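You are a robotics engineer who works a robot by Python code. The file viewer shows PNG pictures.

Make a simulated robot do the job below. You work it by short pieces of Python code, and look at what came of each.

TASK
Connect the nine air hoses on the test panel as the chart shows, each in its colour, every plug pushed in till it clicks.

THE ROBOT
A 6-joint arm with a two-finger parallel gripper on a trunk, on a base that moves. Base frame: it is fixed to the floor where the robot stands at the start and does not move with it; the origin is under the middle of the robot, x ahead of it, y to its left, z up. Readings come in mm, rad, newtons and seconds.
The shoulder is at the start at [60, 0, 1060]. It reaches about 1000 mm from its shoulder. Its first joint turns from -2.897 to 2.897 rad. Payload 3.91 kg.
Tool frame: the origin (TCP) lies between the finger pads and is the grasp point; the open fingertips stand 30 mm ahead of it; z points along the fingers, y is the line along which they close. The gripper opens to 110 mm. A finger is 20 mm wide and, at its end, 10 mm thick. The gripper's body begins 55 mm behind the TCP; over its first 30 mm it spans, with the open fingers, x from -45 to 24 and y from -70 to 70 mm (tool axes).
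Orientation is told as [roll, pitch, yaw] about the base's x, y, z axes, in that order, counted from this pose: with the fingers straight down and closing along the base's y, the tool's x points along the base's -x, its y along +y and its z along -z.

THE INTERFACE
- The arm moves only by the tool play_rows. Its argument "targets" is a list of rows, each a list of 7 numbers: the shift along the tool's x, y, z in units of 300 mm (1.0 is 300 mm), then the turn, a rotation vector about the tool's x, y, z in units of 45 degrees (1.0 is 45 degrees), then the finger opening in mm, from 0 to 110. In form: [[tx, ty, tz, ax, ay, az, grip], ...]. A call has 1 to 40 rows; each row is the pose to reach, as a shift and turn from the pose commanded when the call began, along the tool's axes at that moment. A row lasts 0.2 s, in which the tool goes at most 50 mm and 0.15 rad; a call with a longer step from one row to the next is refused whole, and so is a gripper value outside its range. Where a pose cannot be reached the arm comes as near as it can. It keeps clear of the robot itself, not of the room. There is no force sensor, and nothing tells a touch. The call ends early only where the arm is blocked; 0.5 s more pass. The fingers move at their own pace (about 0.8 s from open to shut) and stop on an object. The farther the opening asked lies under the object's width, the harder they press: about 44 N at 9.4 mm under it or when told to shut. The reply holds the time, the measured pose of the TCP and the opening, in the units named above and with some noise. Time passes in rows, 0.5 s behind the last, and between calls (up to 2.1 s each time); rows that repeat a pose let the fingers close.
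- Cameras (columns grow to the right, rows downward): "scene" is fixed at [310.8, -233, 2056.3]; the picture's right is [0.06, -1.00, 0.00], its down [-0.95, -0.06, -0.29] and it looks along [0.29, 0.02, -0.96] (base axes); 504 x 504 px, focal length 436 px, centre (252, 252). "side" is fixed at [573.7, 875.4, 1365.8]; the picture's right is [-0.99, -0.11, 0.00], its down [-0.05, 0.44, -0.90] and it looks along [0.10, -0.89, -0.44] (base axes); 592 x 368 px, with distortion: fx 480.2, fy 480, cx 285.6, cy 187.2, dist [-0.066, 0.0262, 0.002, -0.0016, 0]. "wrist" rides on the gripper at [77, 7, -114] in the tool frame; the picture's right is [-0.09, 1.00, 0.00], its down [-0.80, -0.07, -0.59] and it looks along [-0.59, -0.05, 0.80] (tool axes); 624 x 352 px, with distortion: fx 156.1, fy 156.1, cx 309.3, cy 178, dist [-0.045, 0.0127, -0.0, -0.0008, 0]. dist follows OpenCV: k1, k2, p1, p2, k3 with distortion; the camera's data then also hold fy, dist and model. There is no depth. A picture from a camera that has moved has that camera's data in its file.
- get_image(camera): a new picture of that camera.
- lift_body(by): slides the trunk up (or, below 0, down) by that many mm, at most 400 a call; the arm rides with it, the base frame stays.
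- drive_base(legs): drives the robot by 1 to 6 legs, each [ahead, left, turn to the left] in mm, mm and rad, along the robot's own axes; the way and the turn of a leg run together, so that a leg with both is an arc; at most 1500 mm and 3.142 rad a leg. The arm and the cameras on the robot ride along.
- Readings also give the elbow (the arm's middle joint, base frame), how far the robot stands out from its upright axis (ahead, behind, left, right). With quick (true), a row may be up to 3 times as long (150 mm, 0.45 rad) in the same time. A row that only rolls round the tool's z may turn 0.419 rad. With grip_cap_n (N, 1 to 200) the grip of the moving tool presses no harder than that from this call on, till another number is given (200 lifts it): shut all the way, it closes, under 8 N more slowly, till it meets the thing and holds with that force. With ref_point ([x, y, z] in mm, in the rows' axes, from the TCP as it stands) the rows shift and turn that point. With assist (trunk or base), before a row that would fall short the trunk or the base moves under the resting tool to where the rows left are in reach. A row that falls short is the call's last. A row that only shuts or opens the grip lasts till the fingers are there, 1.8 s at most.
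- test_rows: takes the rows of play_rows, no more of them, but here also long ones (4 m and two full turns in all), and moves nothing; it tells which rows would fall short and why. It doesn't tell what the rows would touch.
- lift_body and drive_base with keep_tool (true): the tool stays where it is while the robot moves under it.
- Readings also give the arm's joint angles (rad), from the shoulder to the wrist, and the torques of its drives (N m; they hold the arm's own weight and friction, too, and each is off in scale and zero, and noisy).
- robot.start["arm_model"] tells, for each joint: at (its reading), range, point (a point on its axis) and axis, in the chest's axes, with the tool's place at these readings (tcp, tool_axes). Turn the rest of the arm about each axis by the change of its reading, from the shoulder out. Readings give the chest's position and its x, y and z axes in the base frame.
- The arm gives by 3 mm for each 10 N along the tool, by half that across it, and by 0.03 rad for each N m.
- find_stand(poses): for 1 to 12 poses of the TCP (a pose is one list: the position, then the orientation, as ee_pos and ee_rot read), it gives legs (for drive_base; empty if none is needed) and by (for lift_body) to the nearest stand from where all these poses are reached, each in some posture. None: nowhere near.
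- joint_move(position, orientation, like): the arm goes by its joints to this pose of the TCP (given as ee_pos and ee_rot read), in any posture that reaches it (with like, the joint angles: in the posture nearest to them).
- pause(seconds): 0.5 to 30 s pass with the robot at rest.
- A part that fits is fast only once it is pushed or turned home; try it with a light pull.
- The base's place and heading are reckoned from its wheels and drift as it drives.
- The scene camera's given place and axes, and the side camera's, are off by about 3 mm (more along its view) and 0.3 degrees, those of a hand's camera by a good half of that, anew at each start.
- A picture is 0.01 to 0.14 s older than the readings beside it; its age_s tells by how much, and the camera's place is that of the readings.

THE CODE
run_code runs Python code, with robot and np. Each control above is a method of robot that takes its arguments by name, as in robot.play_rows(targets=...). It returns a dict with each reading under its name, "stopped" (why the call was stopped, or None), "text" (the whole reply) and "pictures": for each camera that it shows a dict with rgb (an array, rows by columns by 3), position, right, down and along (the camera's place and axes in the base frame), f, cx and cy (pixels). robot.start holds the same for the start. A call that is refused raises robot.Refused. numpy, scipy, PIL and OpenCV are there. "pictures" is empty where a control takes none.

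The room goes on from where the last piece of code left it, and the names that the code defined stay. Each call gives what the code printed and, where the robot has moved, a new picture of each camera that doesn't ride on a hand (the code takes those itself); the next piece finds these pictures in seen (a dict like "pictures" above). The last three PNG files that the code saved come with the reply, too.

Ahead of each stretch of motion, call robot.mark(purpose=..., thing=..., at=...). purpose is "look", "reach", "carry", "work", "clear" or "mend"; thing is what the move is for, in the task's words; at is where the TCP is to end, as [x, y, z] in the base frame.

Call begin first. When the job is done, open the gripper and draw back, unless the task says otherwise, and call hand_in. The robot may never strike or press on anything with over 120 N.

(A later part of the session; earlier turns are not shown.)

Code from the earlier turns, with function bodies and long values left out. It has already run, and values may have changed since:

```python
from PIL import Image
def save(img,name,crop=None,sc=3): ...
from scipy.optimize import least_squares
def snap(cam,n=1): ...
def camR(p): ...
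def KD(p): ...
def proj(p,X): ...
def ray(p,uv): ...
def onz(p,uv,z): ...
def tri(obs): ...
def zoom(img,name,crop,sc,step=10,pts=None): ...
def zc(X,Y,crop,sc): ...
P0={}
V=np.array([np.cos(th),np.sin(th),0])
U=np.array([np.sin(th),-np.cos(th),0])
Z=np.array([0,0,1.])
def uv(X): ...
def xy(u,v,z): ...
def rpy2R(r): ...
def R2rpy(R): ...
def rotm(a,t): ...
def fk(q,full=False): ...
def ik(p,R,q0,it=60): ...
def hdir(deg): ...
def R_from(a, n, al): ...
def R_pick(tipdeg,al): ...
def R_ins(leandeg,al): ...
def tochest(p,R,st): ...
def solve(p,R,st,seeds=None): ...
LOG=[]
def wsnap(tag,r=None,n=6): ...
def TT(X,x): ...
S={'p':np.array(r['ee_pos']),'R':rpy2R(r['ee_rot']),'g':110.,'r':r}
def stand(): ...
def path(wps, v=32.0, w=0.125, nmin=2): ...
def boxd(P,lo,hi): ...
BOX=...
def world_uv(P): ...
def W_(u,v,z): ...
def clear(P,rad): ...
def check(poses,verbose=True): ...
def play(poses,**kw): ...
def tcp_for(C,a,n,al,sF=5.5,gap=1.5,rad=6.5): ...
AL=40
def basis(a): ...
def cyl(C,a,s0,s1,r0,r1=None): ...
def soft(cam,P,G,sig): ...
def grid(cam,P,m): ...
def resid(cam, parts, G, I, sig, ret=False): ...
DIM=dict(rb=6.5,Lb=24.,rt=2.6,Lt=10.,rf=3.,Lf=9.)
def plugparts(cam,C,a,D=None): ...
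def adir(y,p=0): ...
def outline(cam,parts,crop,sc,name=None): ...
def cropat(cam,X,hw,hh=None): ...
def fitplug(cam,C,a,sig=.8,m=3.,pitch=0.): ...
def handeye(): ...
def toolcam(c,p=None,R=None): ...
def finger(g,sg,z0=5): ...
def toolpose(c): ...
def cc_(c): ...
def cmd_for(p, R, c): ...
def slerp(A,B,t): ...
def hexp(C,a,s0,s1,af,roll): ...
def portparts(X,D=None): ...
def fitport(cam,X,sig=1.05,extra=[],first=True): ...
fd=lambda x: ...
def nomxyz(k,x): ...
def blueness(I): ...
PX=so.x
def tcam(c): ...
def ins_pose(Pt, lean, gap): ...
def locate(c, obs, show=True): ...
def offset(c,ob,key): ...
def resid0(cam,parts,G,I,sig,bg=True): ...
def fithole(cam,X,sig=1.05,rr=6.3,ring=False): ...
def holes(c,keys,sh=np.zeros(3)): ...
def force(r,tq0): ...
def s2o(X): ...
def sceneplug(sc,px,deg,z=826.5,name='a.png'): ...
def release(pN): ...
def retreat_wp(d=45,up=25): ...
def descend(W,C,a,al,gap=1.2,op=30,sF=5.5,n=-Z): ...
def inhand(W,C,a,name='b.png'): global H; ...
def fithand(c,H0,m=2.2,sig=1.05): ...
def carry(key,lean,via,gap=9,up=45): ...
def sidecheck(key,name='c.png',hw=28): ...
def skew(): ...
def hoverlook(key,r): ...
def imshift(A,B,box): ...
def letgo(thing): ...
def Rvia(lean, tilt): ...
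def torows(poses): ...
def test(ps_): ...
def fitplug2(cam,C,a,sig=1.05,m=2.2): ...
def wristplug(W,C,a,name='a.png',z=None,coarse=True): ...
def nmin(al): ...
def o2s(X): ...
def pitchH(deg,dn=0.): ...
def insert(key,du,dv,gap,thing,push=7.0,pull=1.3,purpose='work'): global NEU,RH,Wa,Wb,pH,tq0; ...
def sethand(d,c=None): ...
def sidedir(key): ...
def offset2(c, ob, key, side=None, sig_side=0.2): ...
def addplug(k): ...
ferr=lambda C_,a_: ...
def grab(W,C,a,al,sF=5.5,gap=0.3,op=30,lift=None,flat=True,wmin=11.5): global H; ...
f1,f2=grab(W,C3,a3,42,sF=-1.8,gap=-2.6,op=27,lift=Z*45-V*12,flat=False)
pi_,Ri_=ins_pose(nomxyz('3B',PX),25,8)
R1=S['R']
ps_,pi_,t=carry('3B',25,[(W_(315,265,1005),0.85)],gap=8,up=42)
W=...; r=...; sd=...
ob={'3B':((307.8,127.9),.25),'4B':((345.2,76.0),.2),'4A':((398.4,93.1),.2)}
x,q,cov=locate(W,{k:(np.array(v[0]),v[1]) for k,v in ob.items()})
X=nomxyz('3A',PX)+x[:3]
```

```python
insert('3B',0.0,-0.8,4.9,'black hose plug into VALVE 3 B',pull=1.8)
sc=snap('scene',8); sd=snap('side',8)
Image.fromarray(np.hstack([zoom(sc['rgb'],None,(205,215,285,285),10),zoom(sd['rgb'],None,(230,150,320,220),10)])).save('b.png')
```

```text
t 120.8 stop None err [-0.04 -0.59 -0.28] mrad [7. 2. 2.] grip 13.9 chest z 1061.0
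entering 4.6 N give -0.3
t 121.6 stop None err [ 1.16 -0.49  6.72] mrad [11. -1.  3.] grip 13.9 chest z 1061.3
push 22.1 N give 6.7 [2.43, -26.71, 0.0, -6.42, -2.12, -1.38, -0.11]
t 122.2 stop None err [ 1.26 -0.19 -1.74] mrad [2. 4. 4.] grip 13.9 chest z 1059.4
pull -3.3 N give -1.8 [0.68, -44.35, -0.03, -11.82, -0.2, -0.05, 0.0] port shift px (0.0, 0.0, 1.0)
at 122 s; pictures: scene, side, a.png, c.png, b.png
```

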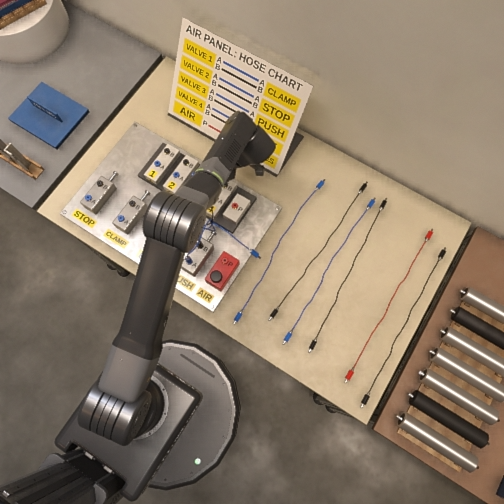

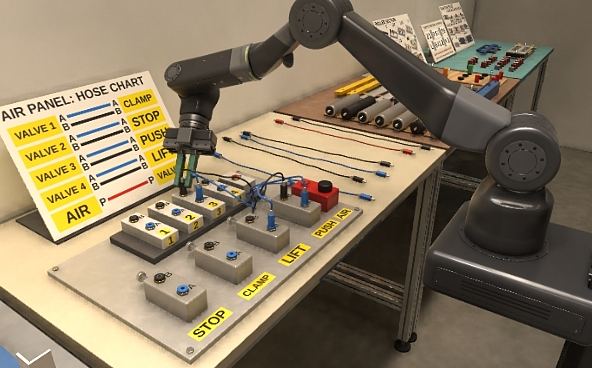

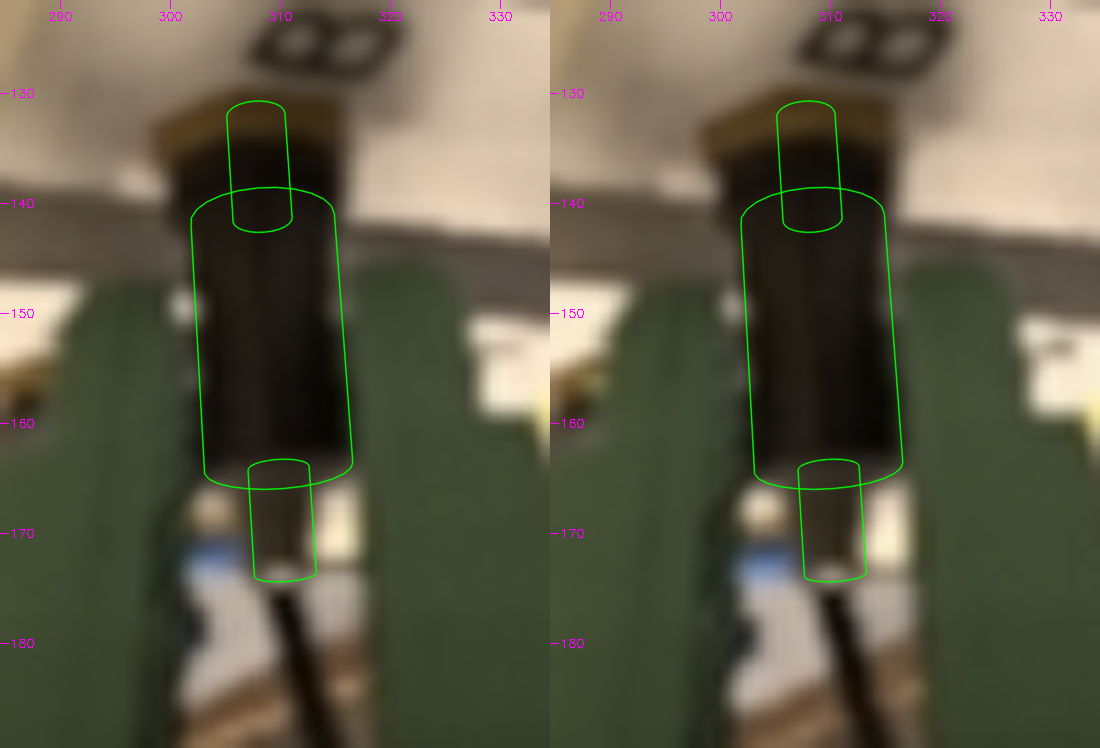

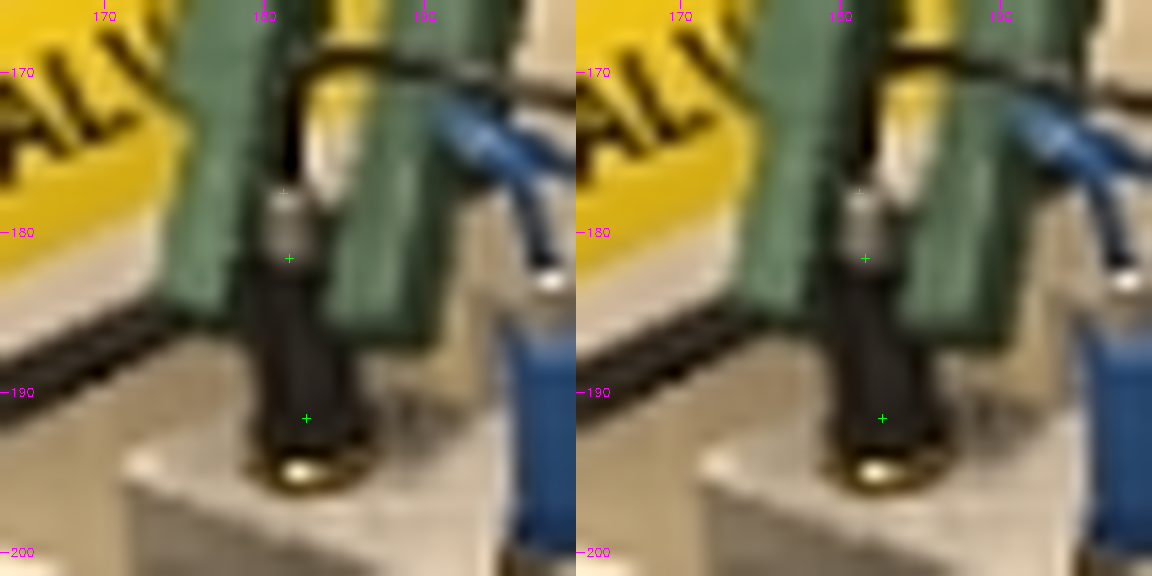

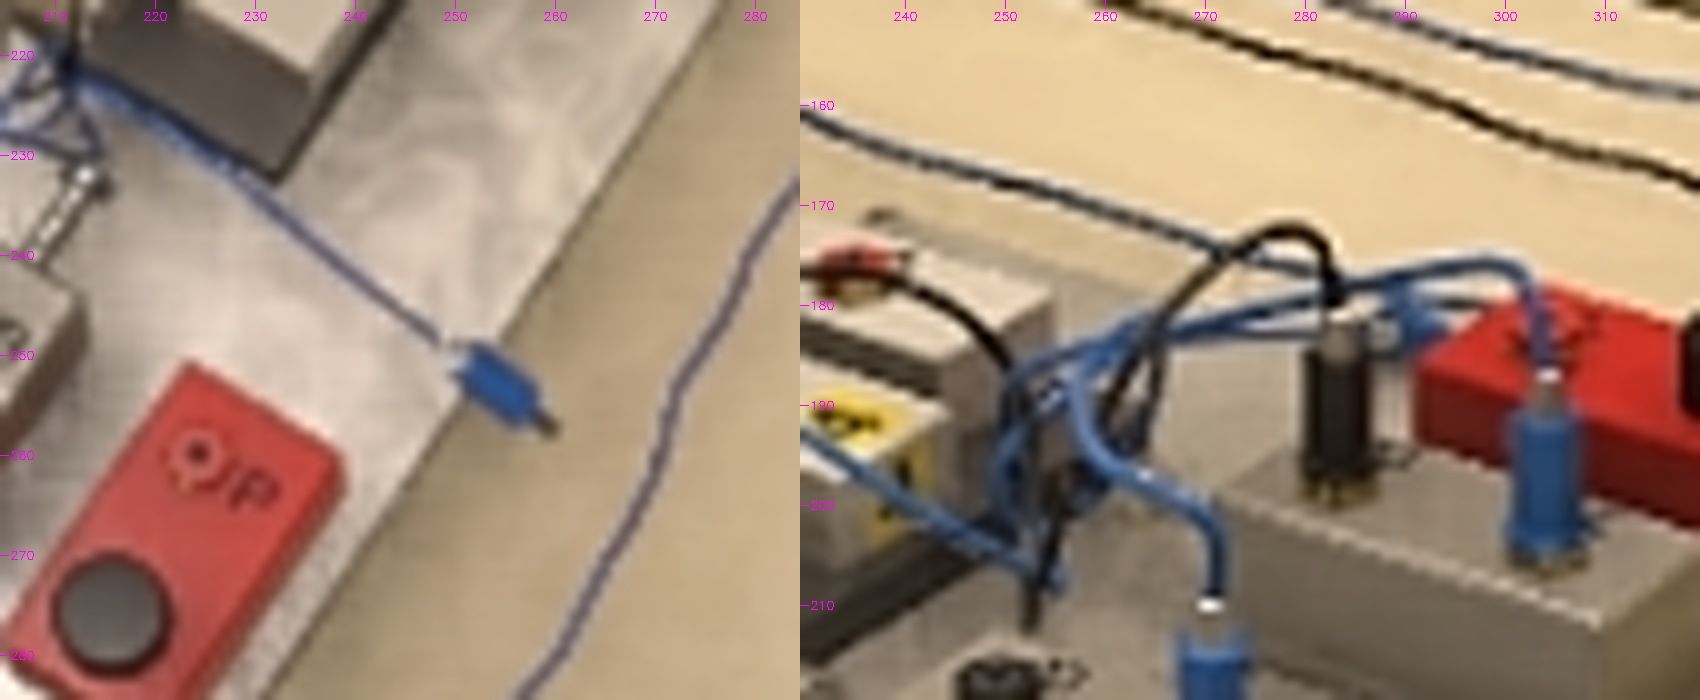

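```python
addplug('3B')
C1,a1=sceneplug(sc,(254.5,252.7),-10,z=832,name=None)
def tilt(a,deg): return a*np.cos(np.radians(deg))-Z*np.sin(np.radians(deg))
def nrm(a): n=-Z-a*(-Z@a); return n/np.linalg.norm(n)
a1=tilt(a1,20); pg,Rg=tcp_for(C1,a1,nrm(a1),40,gap=0.3); pre=pg+Z*38
letgo('black hose plug in VALVE 3 B'); w0=retreat_wp(40,35)
ps_=path([w0,(W_(400,215,1030),slerp(S['R'],Rg,.45),32),(pre+Z*50,slerp(S['R'],Rg,.92),28),(pre,Rg,28)]); check(ps_); check(ps_+[(pg,Rg,30)])
if test(ps_):
    robot.mark(purpose='reach',thing='second blue hose, second plug',at=pg.round().tolist())
    r=play(ps_); W=wsnap('b1f pre',r,10); c=cc_(W)
    outline(c,plugparts(c,C1,a1),(270,120,350,196),12,'a.png')
    sd=snap('side',8); zoom(sd['rgb'],'c.png',(250,140,330,210),12); print(toolpose(W)[0]-S['p'])
```

```text
scene plug uv [487.15 134.84 832.  ] dir -24.8 e 13.5
t 122.9 stop None err [ 1.26 -0.89 -0.54] mrad [ 2.  5. -1.] grip 31.8 chest z 1059.8
rows 16 clear (43.6, 'hand', 'valves', 15) jointmargin 0.37 maxdq 0.14 min|q5| 1.18 q [-0.24  0.98  1.36 -0.44  1.18 -0.65]
rows 17 clear (8.9, 'hand', 'valves', 16) jointmargin 0.37 maxdq 0.14 min|q5| 1.12 q [-0.24  1.05  1.36 -0.45  1.12 -0.62]
every row is in reach
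t 126.6 stop None err [-0.36 -1.22 -0.07] mrad [-1.  1. -2.] grip 29.1 chest z 1059.8
[-0.59 -3.43 -0.28]
at 127 s; pictures: scene, side, a.png, c.png
```

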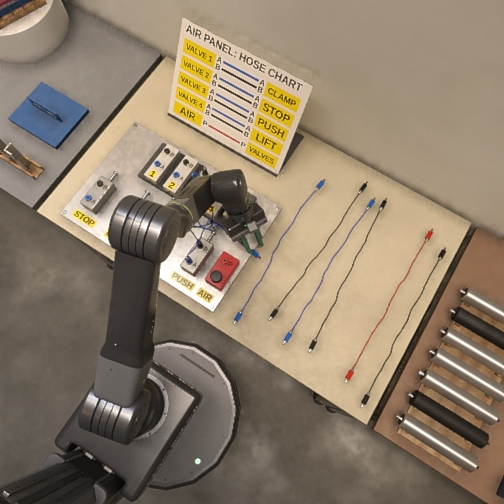

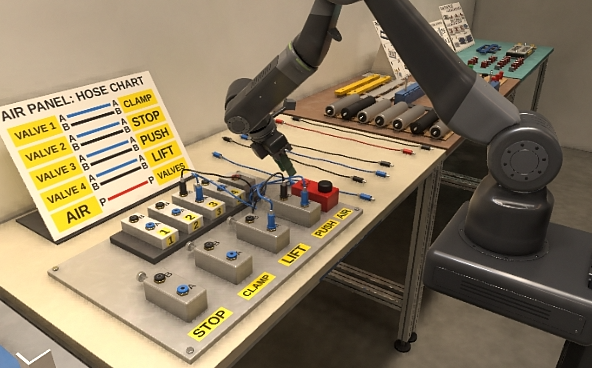

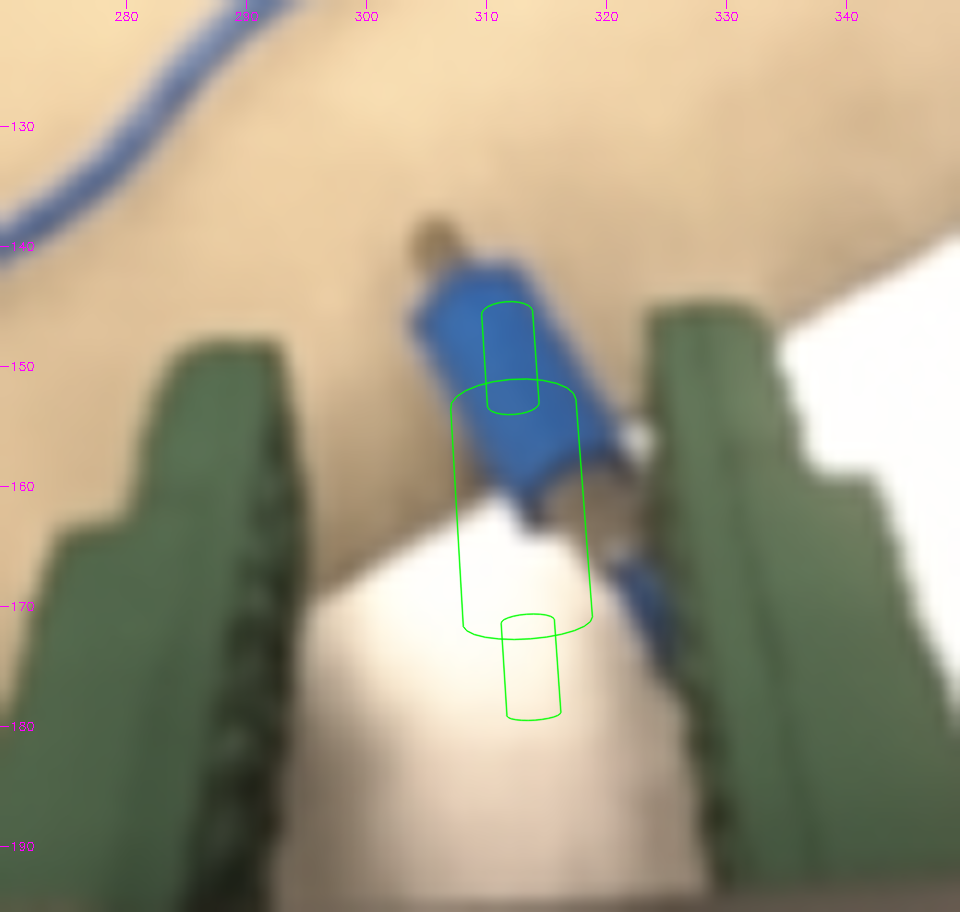

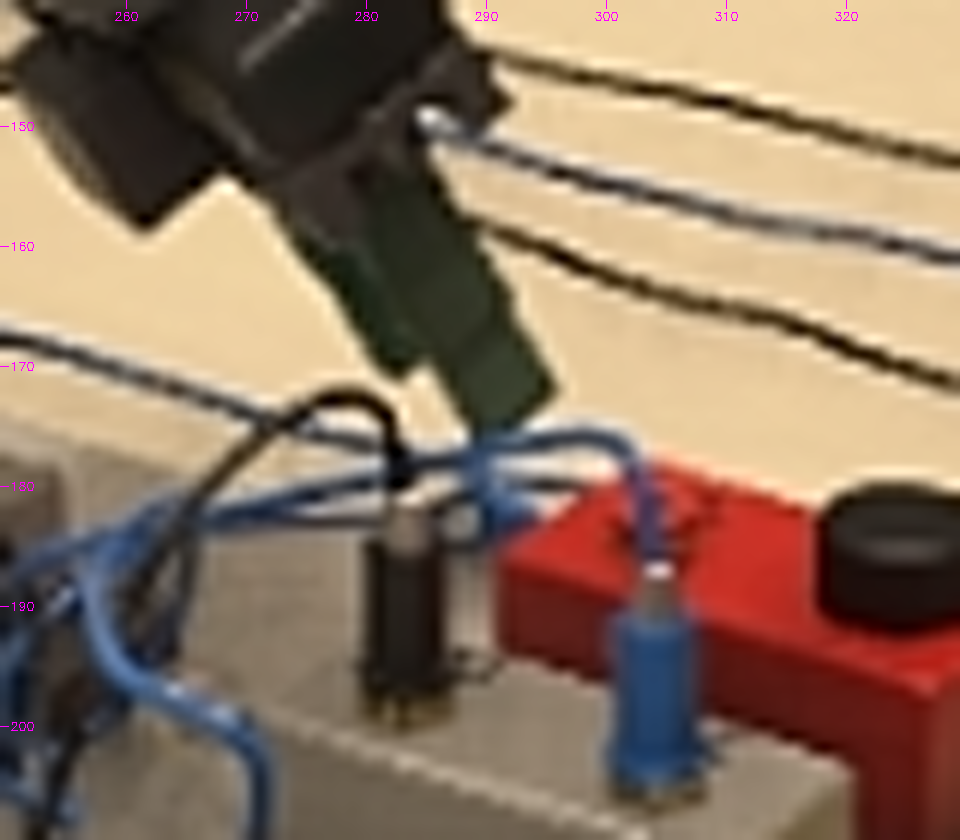

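```python
sc=snap('scene',8); sd=snap('side',8)
zoom(sc['rgb'],'a.png',(60,40,460,400),3,step=20)
zoom(W['rgb'],'b.png',(270,110,370,200),11)
zoom(sd['rgb'],'c.png',(60,60,560,360),2,step=20)
print(S['p'],world_uv(S['p']),S['g'])
```

```text
[ 693.76 -212.18  895.47] [[477.41 141.36 893.48]] 28.0
at 127 s; pictures: a.png, b.png, c.png
```

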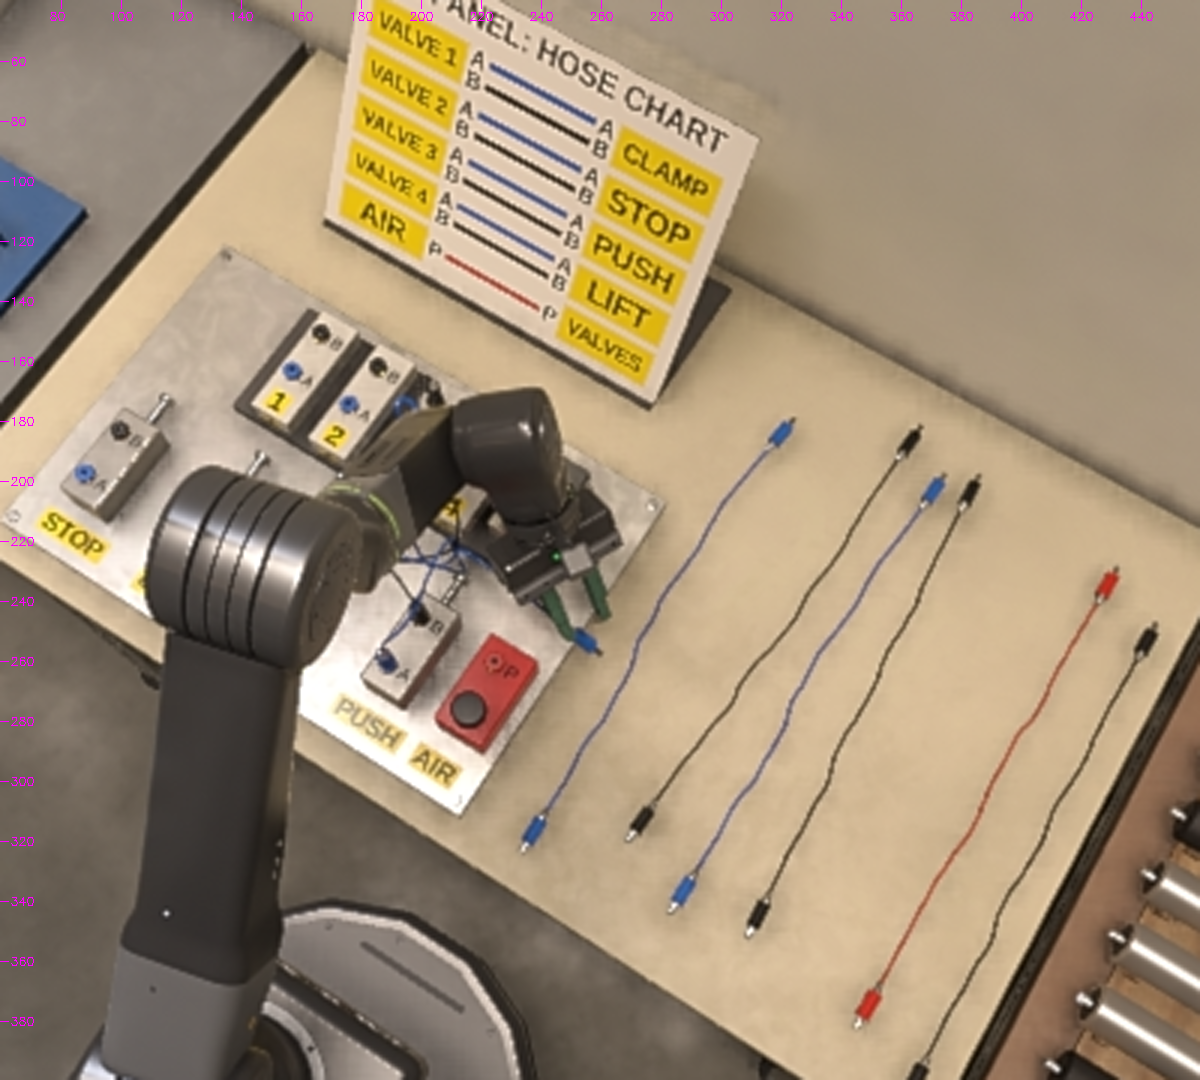

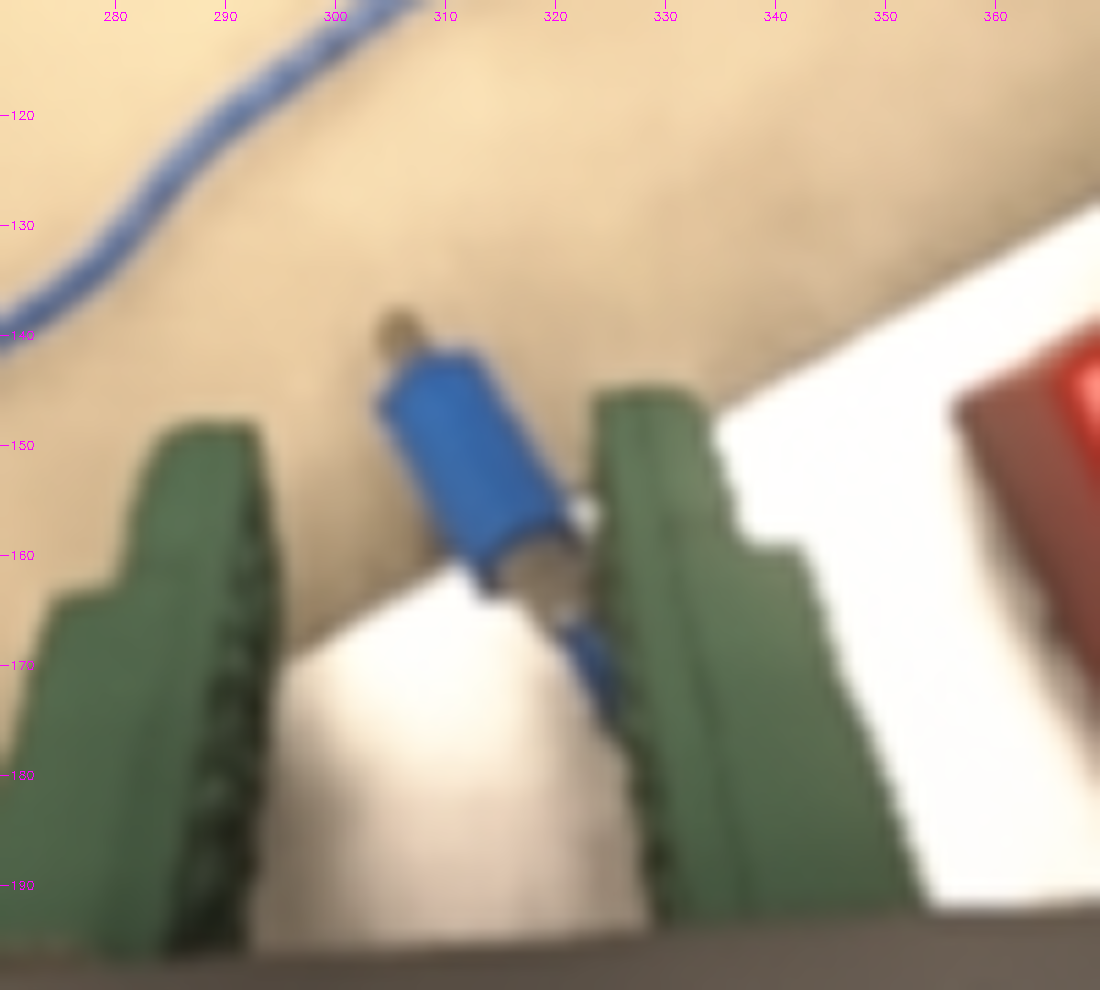

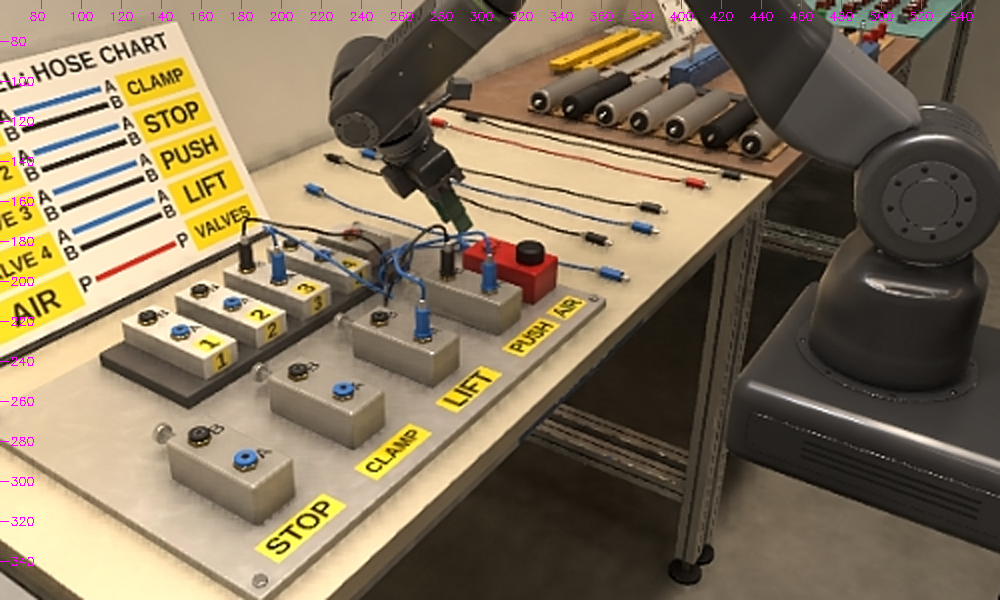

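```python
print(DIM, BOX)
c=cc_(W)
def fitpitch(c,C,yaw,p,sig=1.0,m=2.5):
    z=819.5+2.0+3*np.cos(np.radians(p))+23.25*np.sin(np.radians(p))
    x=np.array([C[0],C[1],yaw*20])
    def parts(x):
        C_=np.array([x[0],x[1],z]); a_=adir(x[2]/20,-np.radians(p)); h=12.25
        return [ferr(C_,a_),cyl(C_,a_,-h,h,DIM['rb']),cyl(C_,a_,h,h+11,DIM['rt'])]
    for sg,mm in((1.5,m+1),(sig,m)):
        G,I=grid(c,np.vstack(parts(x)[1:]),mm); 
        keep=~((I[:,1]>I[:,0])&(I[:,1]>I[:,2]*1.1)&(I[:,0]<130)); G,I=G[keep],I[keep]
        x0=x.copy()
        so=least_squares(lambda d:resid0(c,parts(x0+d-10),G,I,sg),np.ones(3)*10,diff_step=5e-3,loss='soft_l1',f_scale=10); x=x0+so.x-10
    return np.array([x[0],x[1],z]),adir(x[2]/20,-np.radians(p)),so.fun.std(),parts(x)
ims=[]
print('z offset world->odo',W_(498,138,830))
for p in(16,24,30):
    C0=onz(c,(312,152),833); a0=hdir(2)
    Cf,af,e,pp=fitpitch(c,C0,np.arctan2(a0[1],a0[0]),p)
    print(p,world_uv(Cf),'dir %.1f'%np.degrees(np.arctan2(af@V,af@U)),'e %.1f'%e)
    ims.append(outline(c,pp,(295,130,330,175),12))
Image.fromarray(np.hstack(ims)).save('a.png')
for px in((295.5,169.5),(349,139)): print(world_uv(onz(c,px,831.5)))
```

```text
{'rb': 6.8, 'Lb': 24.5, 'rt': 2.8, 'Lt': 10.8, 'rf': 2.8, 'Lf': 10} {'table': ([-130, -110, 0], [2000, 570, 820]), 'plate': ([-68, -79, 0], [488, 298, 830]), 'valves': ([85, 155, 0], [415, 272, 880]), 'air': ([421, -24, 0], [475, 76, 874]), 'wall': ([-999, 575, 0], [2000, 999, 3000]), 'cyl0': ([-14, -22, 0], [34, 76, 880]), 'cyl1': ([106, -22, 0], [154, 76, 880]), 'cyl2': ([226, -22, 0], [274, 76, 880]), 'cyl3': ([346, -22, 0], [394, 76, 880]), 'knob': ([431, -13, 0], [460, 15, 890]), 'airport': ([433, 45, 0], [453, 65, 881]), 'p3A': ([236, 191, 0], [254, 209, 925]), 'pPA': ([351, -9, 0], [369, 9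, 925]), 'pPB': ([351, 46, 0], [369, 64, 925]), 'pLA': ([231, -9, 0], [249, 9, 925]), 'p3B': ([236, 241, 0], [254, 259, 925])}
z offset world->odo [ 680.93 -228.63  832.  ]
16 [[496.79 131.22 828.8 ]] dir 1.9 e 19.4
24 [[496.45 131.23 831.7 ]] dir 2.0 e 19.4
30 [[496.46 131.21 833.73]] dir 2.3 e 19.6
[[488.58 161.73 829.5 ]]
[[488.98  83.73 829.5 ]]
at 127 s; pictures: a.png
```

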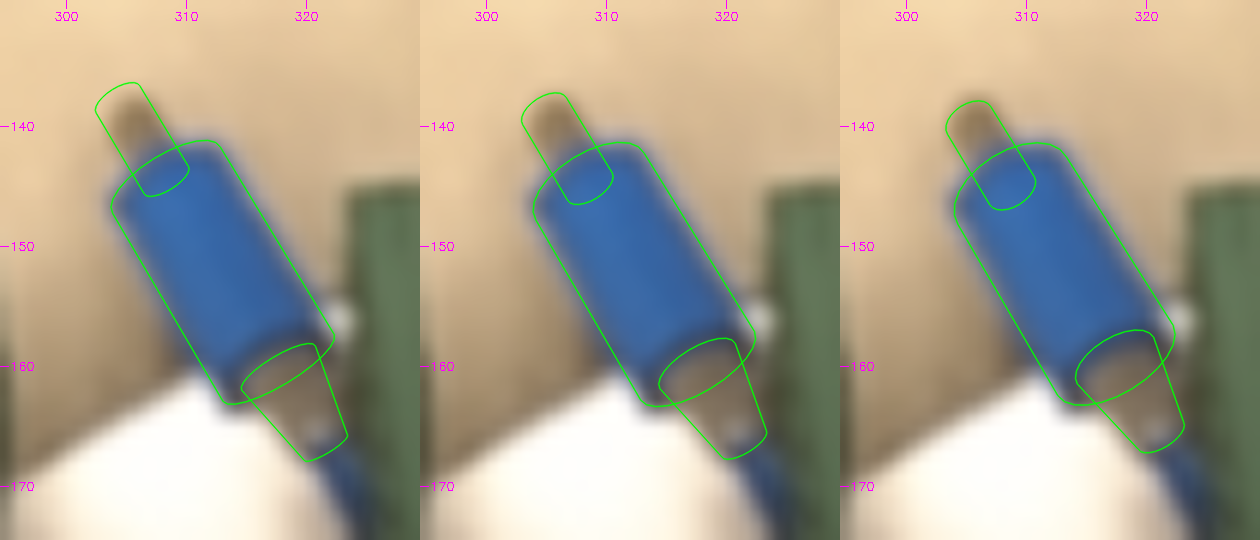

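```python
C0=onz(c,(312,152),833); a0=hdir(2)
Cf,af,e,pp=fitpitch(c,C0,np.arctan2(a0[1],a0[0]),27)
pg,Rg=tcp_for(Cf,af,nrm(af),AL,sF=5.3,gap=-1.0)
ps_=path([(pg+Z*24,Rg,30)],v=22); check(ps_); print(robot.test_rows(targets=torows(ps_))['text'])
robot.mark(purpose='reach',thing='second plug of the blue hose from LIFT A',at=pg.round().tolist())
r=play(ps_); W=wsnap('b1f pre2',r); c=cc_(W)
ims=[]
for p in(22,27,32):
    Cg,ag,e,pp=fitpitch(c,Cf,np.arctan2(af[1],af[0]),p)
    print(p,world_uv(Cg),'dir %.1f'%np.degrees(np.arctan2(ag@V,ag@U)),'e %.1f'%e)
    ims.append(outline(c,pp,cropat(c,Cg,20,28),11))
Image.fromarray(np.hstack(ims)).save('a.png'); zoom(W['rgb'],'b.png',(260,110,360,200),10);
```

```text
rows 6 clear (40.7, 'hand', 'valves', 5) jointmargin 0.87 maxdq 0.08 min|q5| 0.82 q [-0.21  0.9   1.58 -0.55  0.82 -0.98]
every row is in reach
t 128.2 stop None err [ 0.03 -1.37 -0.28] mrad [ 3.  1. -3.] grip 29.1 chest z 1059.8
22 [[495.36 131.53 831.  ]] dir -0.9 e 18.2
27 [[495.34 131.51 832.73]] dir -1.3 e 19.2
32 [[495.52 131.45 834.37]] dir -1.3 e 19.4
at 128 s; pictures: scene, side, a.png, b.png
```

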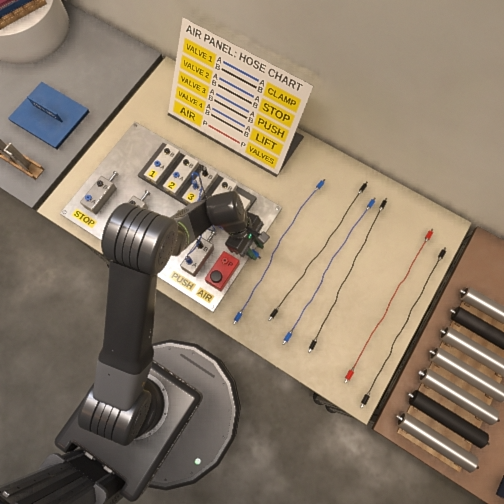

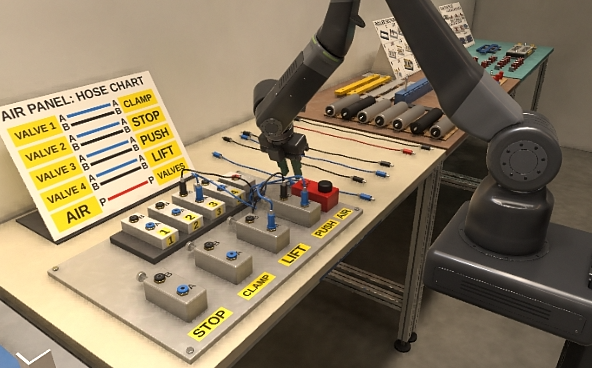

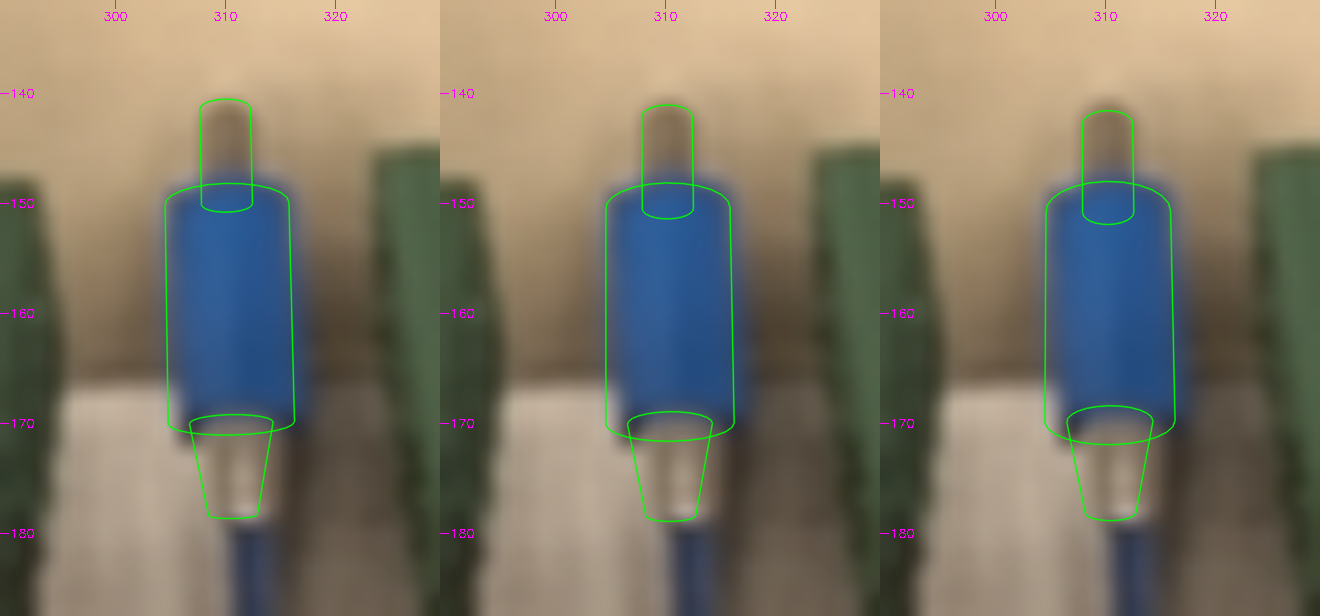

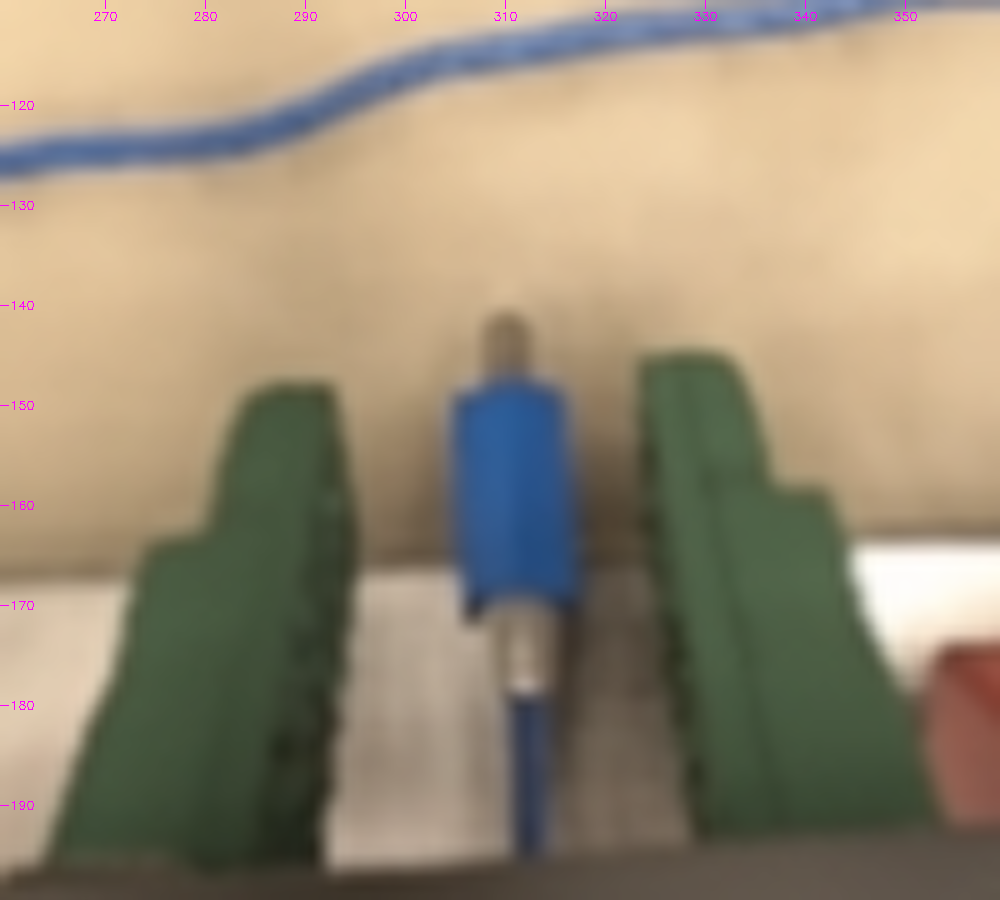

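```python
Cg,ag,e,pp=fitpitch(c,Cf,np.arctan2(af[1],af[0]),25.5)
Cg=Cg-0.5*V+0.2*U; ag=tilt(hdir(1.5),25.5)
f1,f2=grab(W,Cg,ag,AL,sF=5.3,gap=-1.0,op=30,lift=Z*65-U*15,flat=False)
sethand((f1+f2)/2)
sc=snap('scene',8); sd=snap('side',8)
zoom(sd['rgb'],'c.png',(160,130,340,250),7); zoom(LOG[-1]['rgb'],'b.png',(110,0,510,352),3,step=20);
```

```text
rows 3 clear (14.1, 'hand', 'valves', 2) jointmargin 1.07 maxdq 0.06 min|q5| 0.79 q [-0.22  0.95  1.58 -0.61  0.79 -0.89]
t 129.2 stop None err [ 1.11 -1.86 -0.64] mrad [ 4.  1. -4.] grip 29.1 chest z 1059.8
t 130.2 stop None err [ 1.01 -2.16 -0.34] mrad [ 1.  2. -3.] grip 13.8 chest z 1059.8
n raw 18.7 min 19.6 s 17.3 [0.25, -31.88, -0.01, -5.42, -0.76, 0.25, -0.02]
t 131.4 stop None err [ 0.77 -1.09  0.56] mrad [ 1.  2. -3.] grip 13.8 chest z 1060.7
tip fit closed (array([ 0.1 , -1.28]), np.float64(5.05121400762502)) lifted (array([ 0.18, -1.17]), np.float64(6.647266234908946))
tip y -0.06 rear y -0.02 skew -0.0 deg {'a': array([ 0.64, -0.  ,  0.77]), 'C': array([-4.04, -0.04, 24.39])}
at 131 s; pictures: scene, side, a.png, c.png, b.png
```

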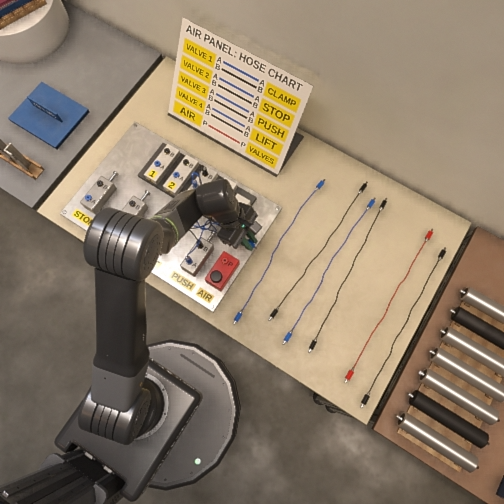

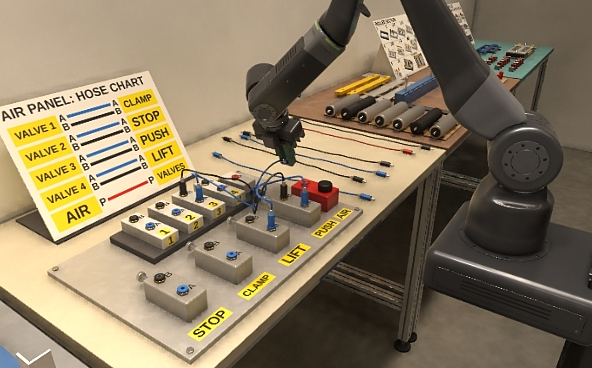

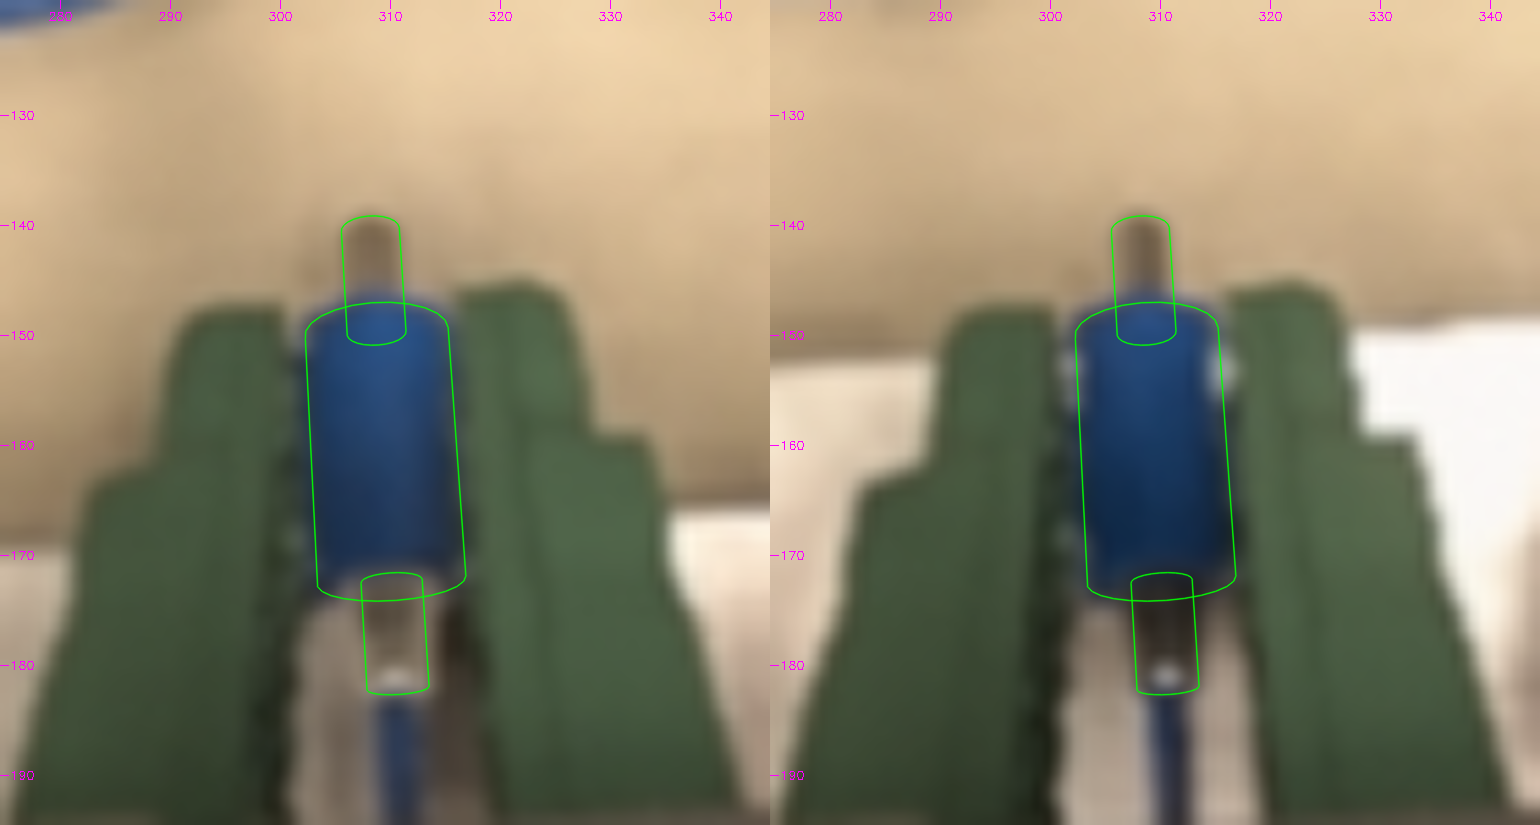

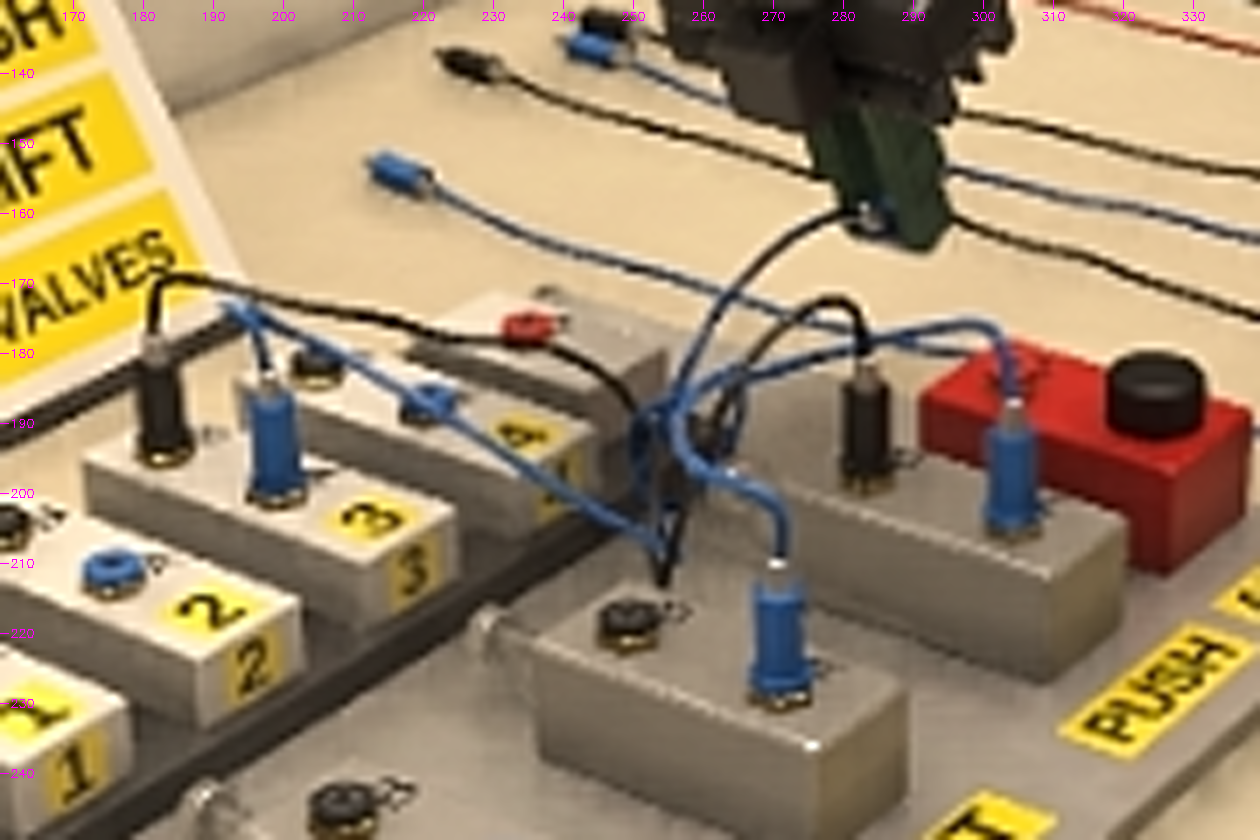

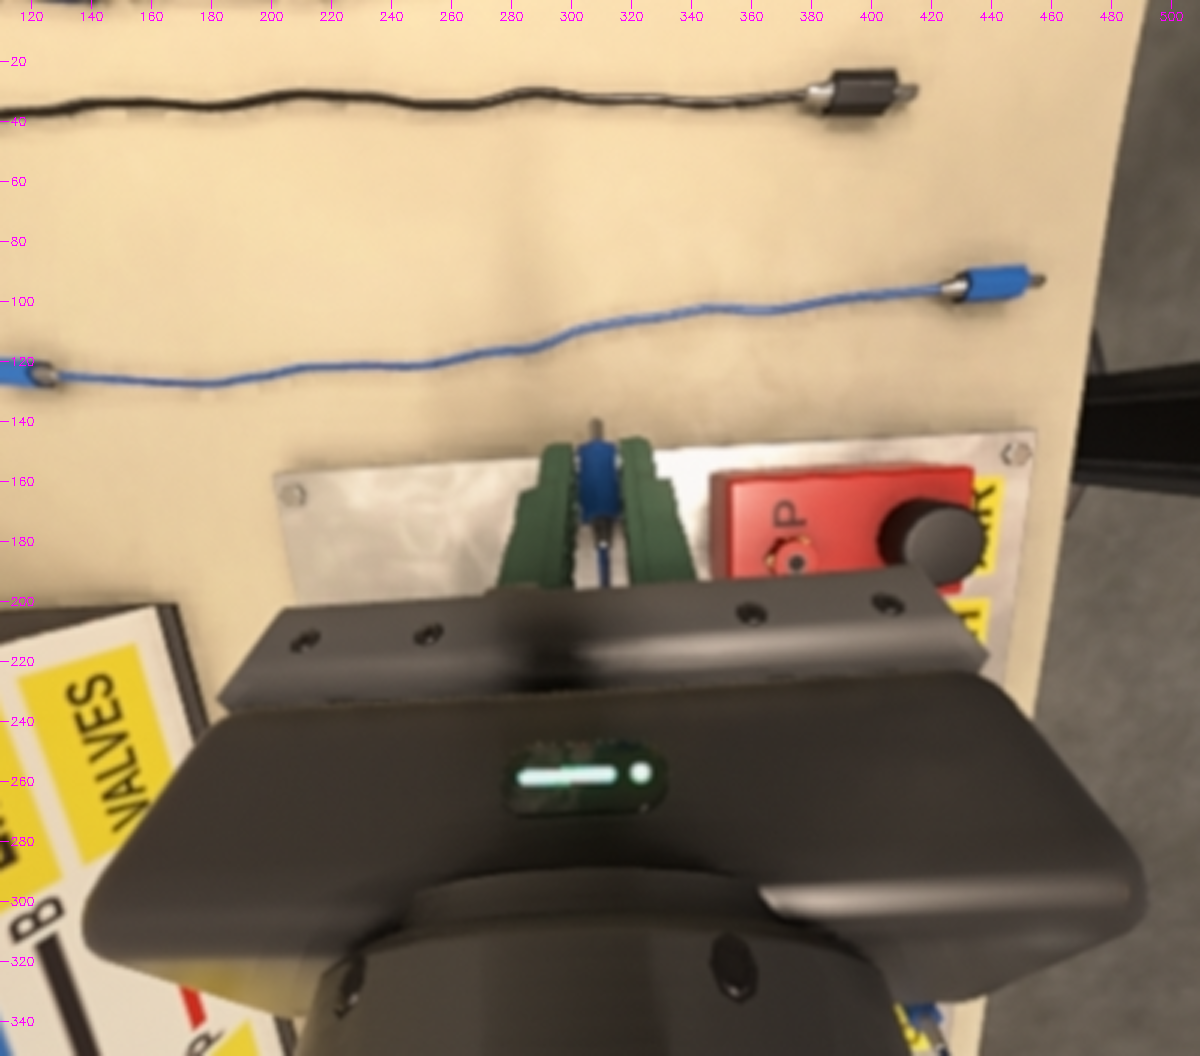

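```python
zoom(sc['rgb'],'a.png',(170,150,290,280),9,pts=proj(sc,[P0[k] for k in('4A','4B','VP','3A','3B')]))
print([ (i,l['tag']) for i,l in enumerate(LOG)][-20:])
```

```text
[(51, 'b1n pre'), (52, 'b1n tip'), (53, 'b1n set'), (54, 'b1n pre2'), (55, 'closed'), (56, 'lift'), (57, 'LA hover'), (58, 'LA home'), (59, 'LA pull'), (60, 'k1f pre'), (61, 'closed'), (62, 'lift'), (63, 'mid'), (64, '3B hover'), (65, '3B home'), (66, '3B pull'), (67, 'b1f pre'), (68, 'b1f pre2'), (69, 'closed'), (70, 'lift')]
at 131 s; pictures: a.png
```

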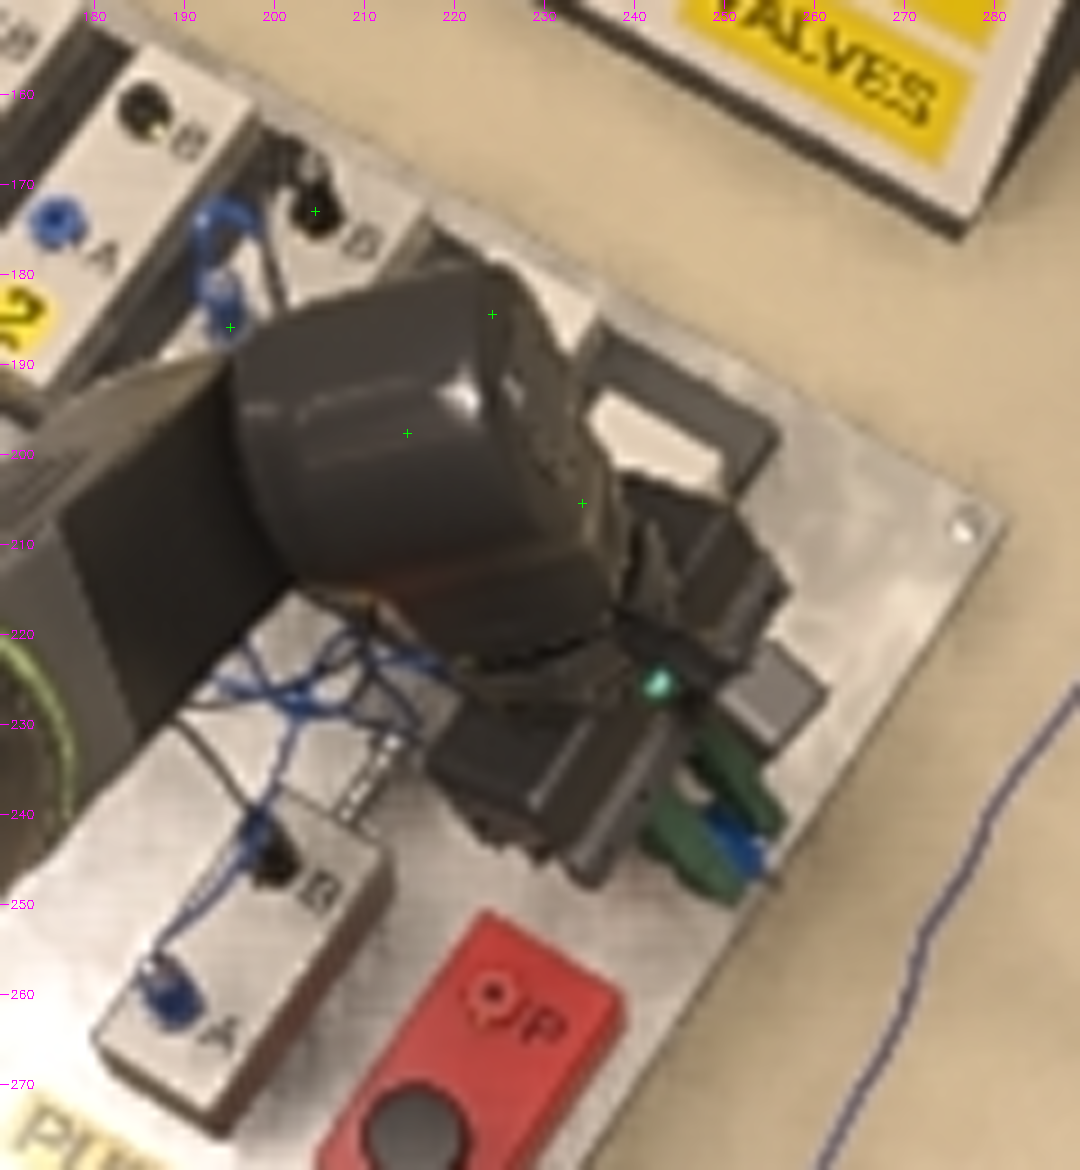

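```python
print(world_uv(S['p']))
ps_,pi_,t=carry('4A',5,[(W_(425,160,975),0.45)],gap=8,up=40)
robot.mark(purpose='carry',thing='blue hose plug to VALVE 4 port A',at=pi_.round().tolist())
assert 'every row' in t
r=play(ps_); W,sd=hoverlook('4A',r)
```

```text
[[470.51 130.27 922.54]]
rows 12 clear (71.5, 'hand', 'valves', 11) jointmargin 0.77 maxdq 0.15 min|q5| 0.93 q [-0.08  0.98  1.1   0.76  1.19 -1.91]
every row is in reach
t 134.2 stop None err [ 0.08 -1.38 -1.68] mrad [ 3. -0.  3.] grip 13.8 chest z 1060.7
at 134 s; pictures: scene, side, b.png, c.png
```

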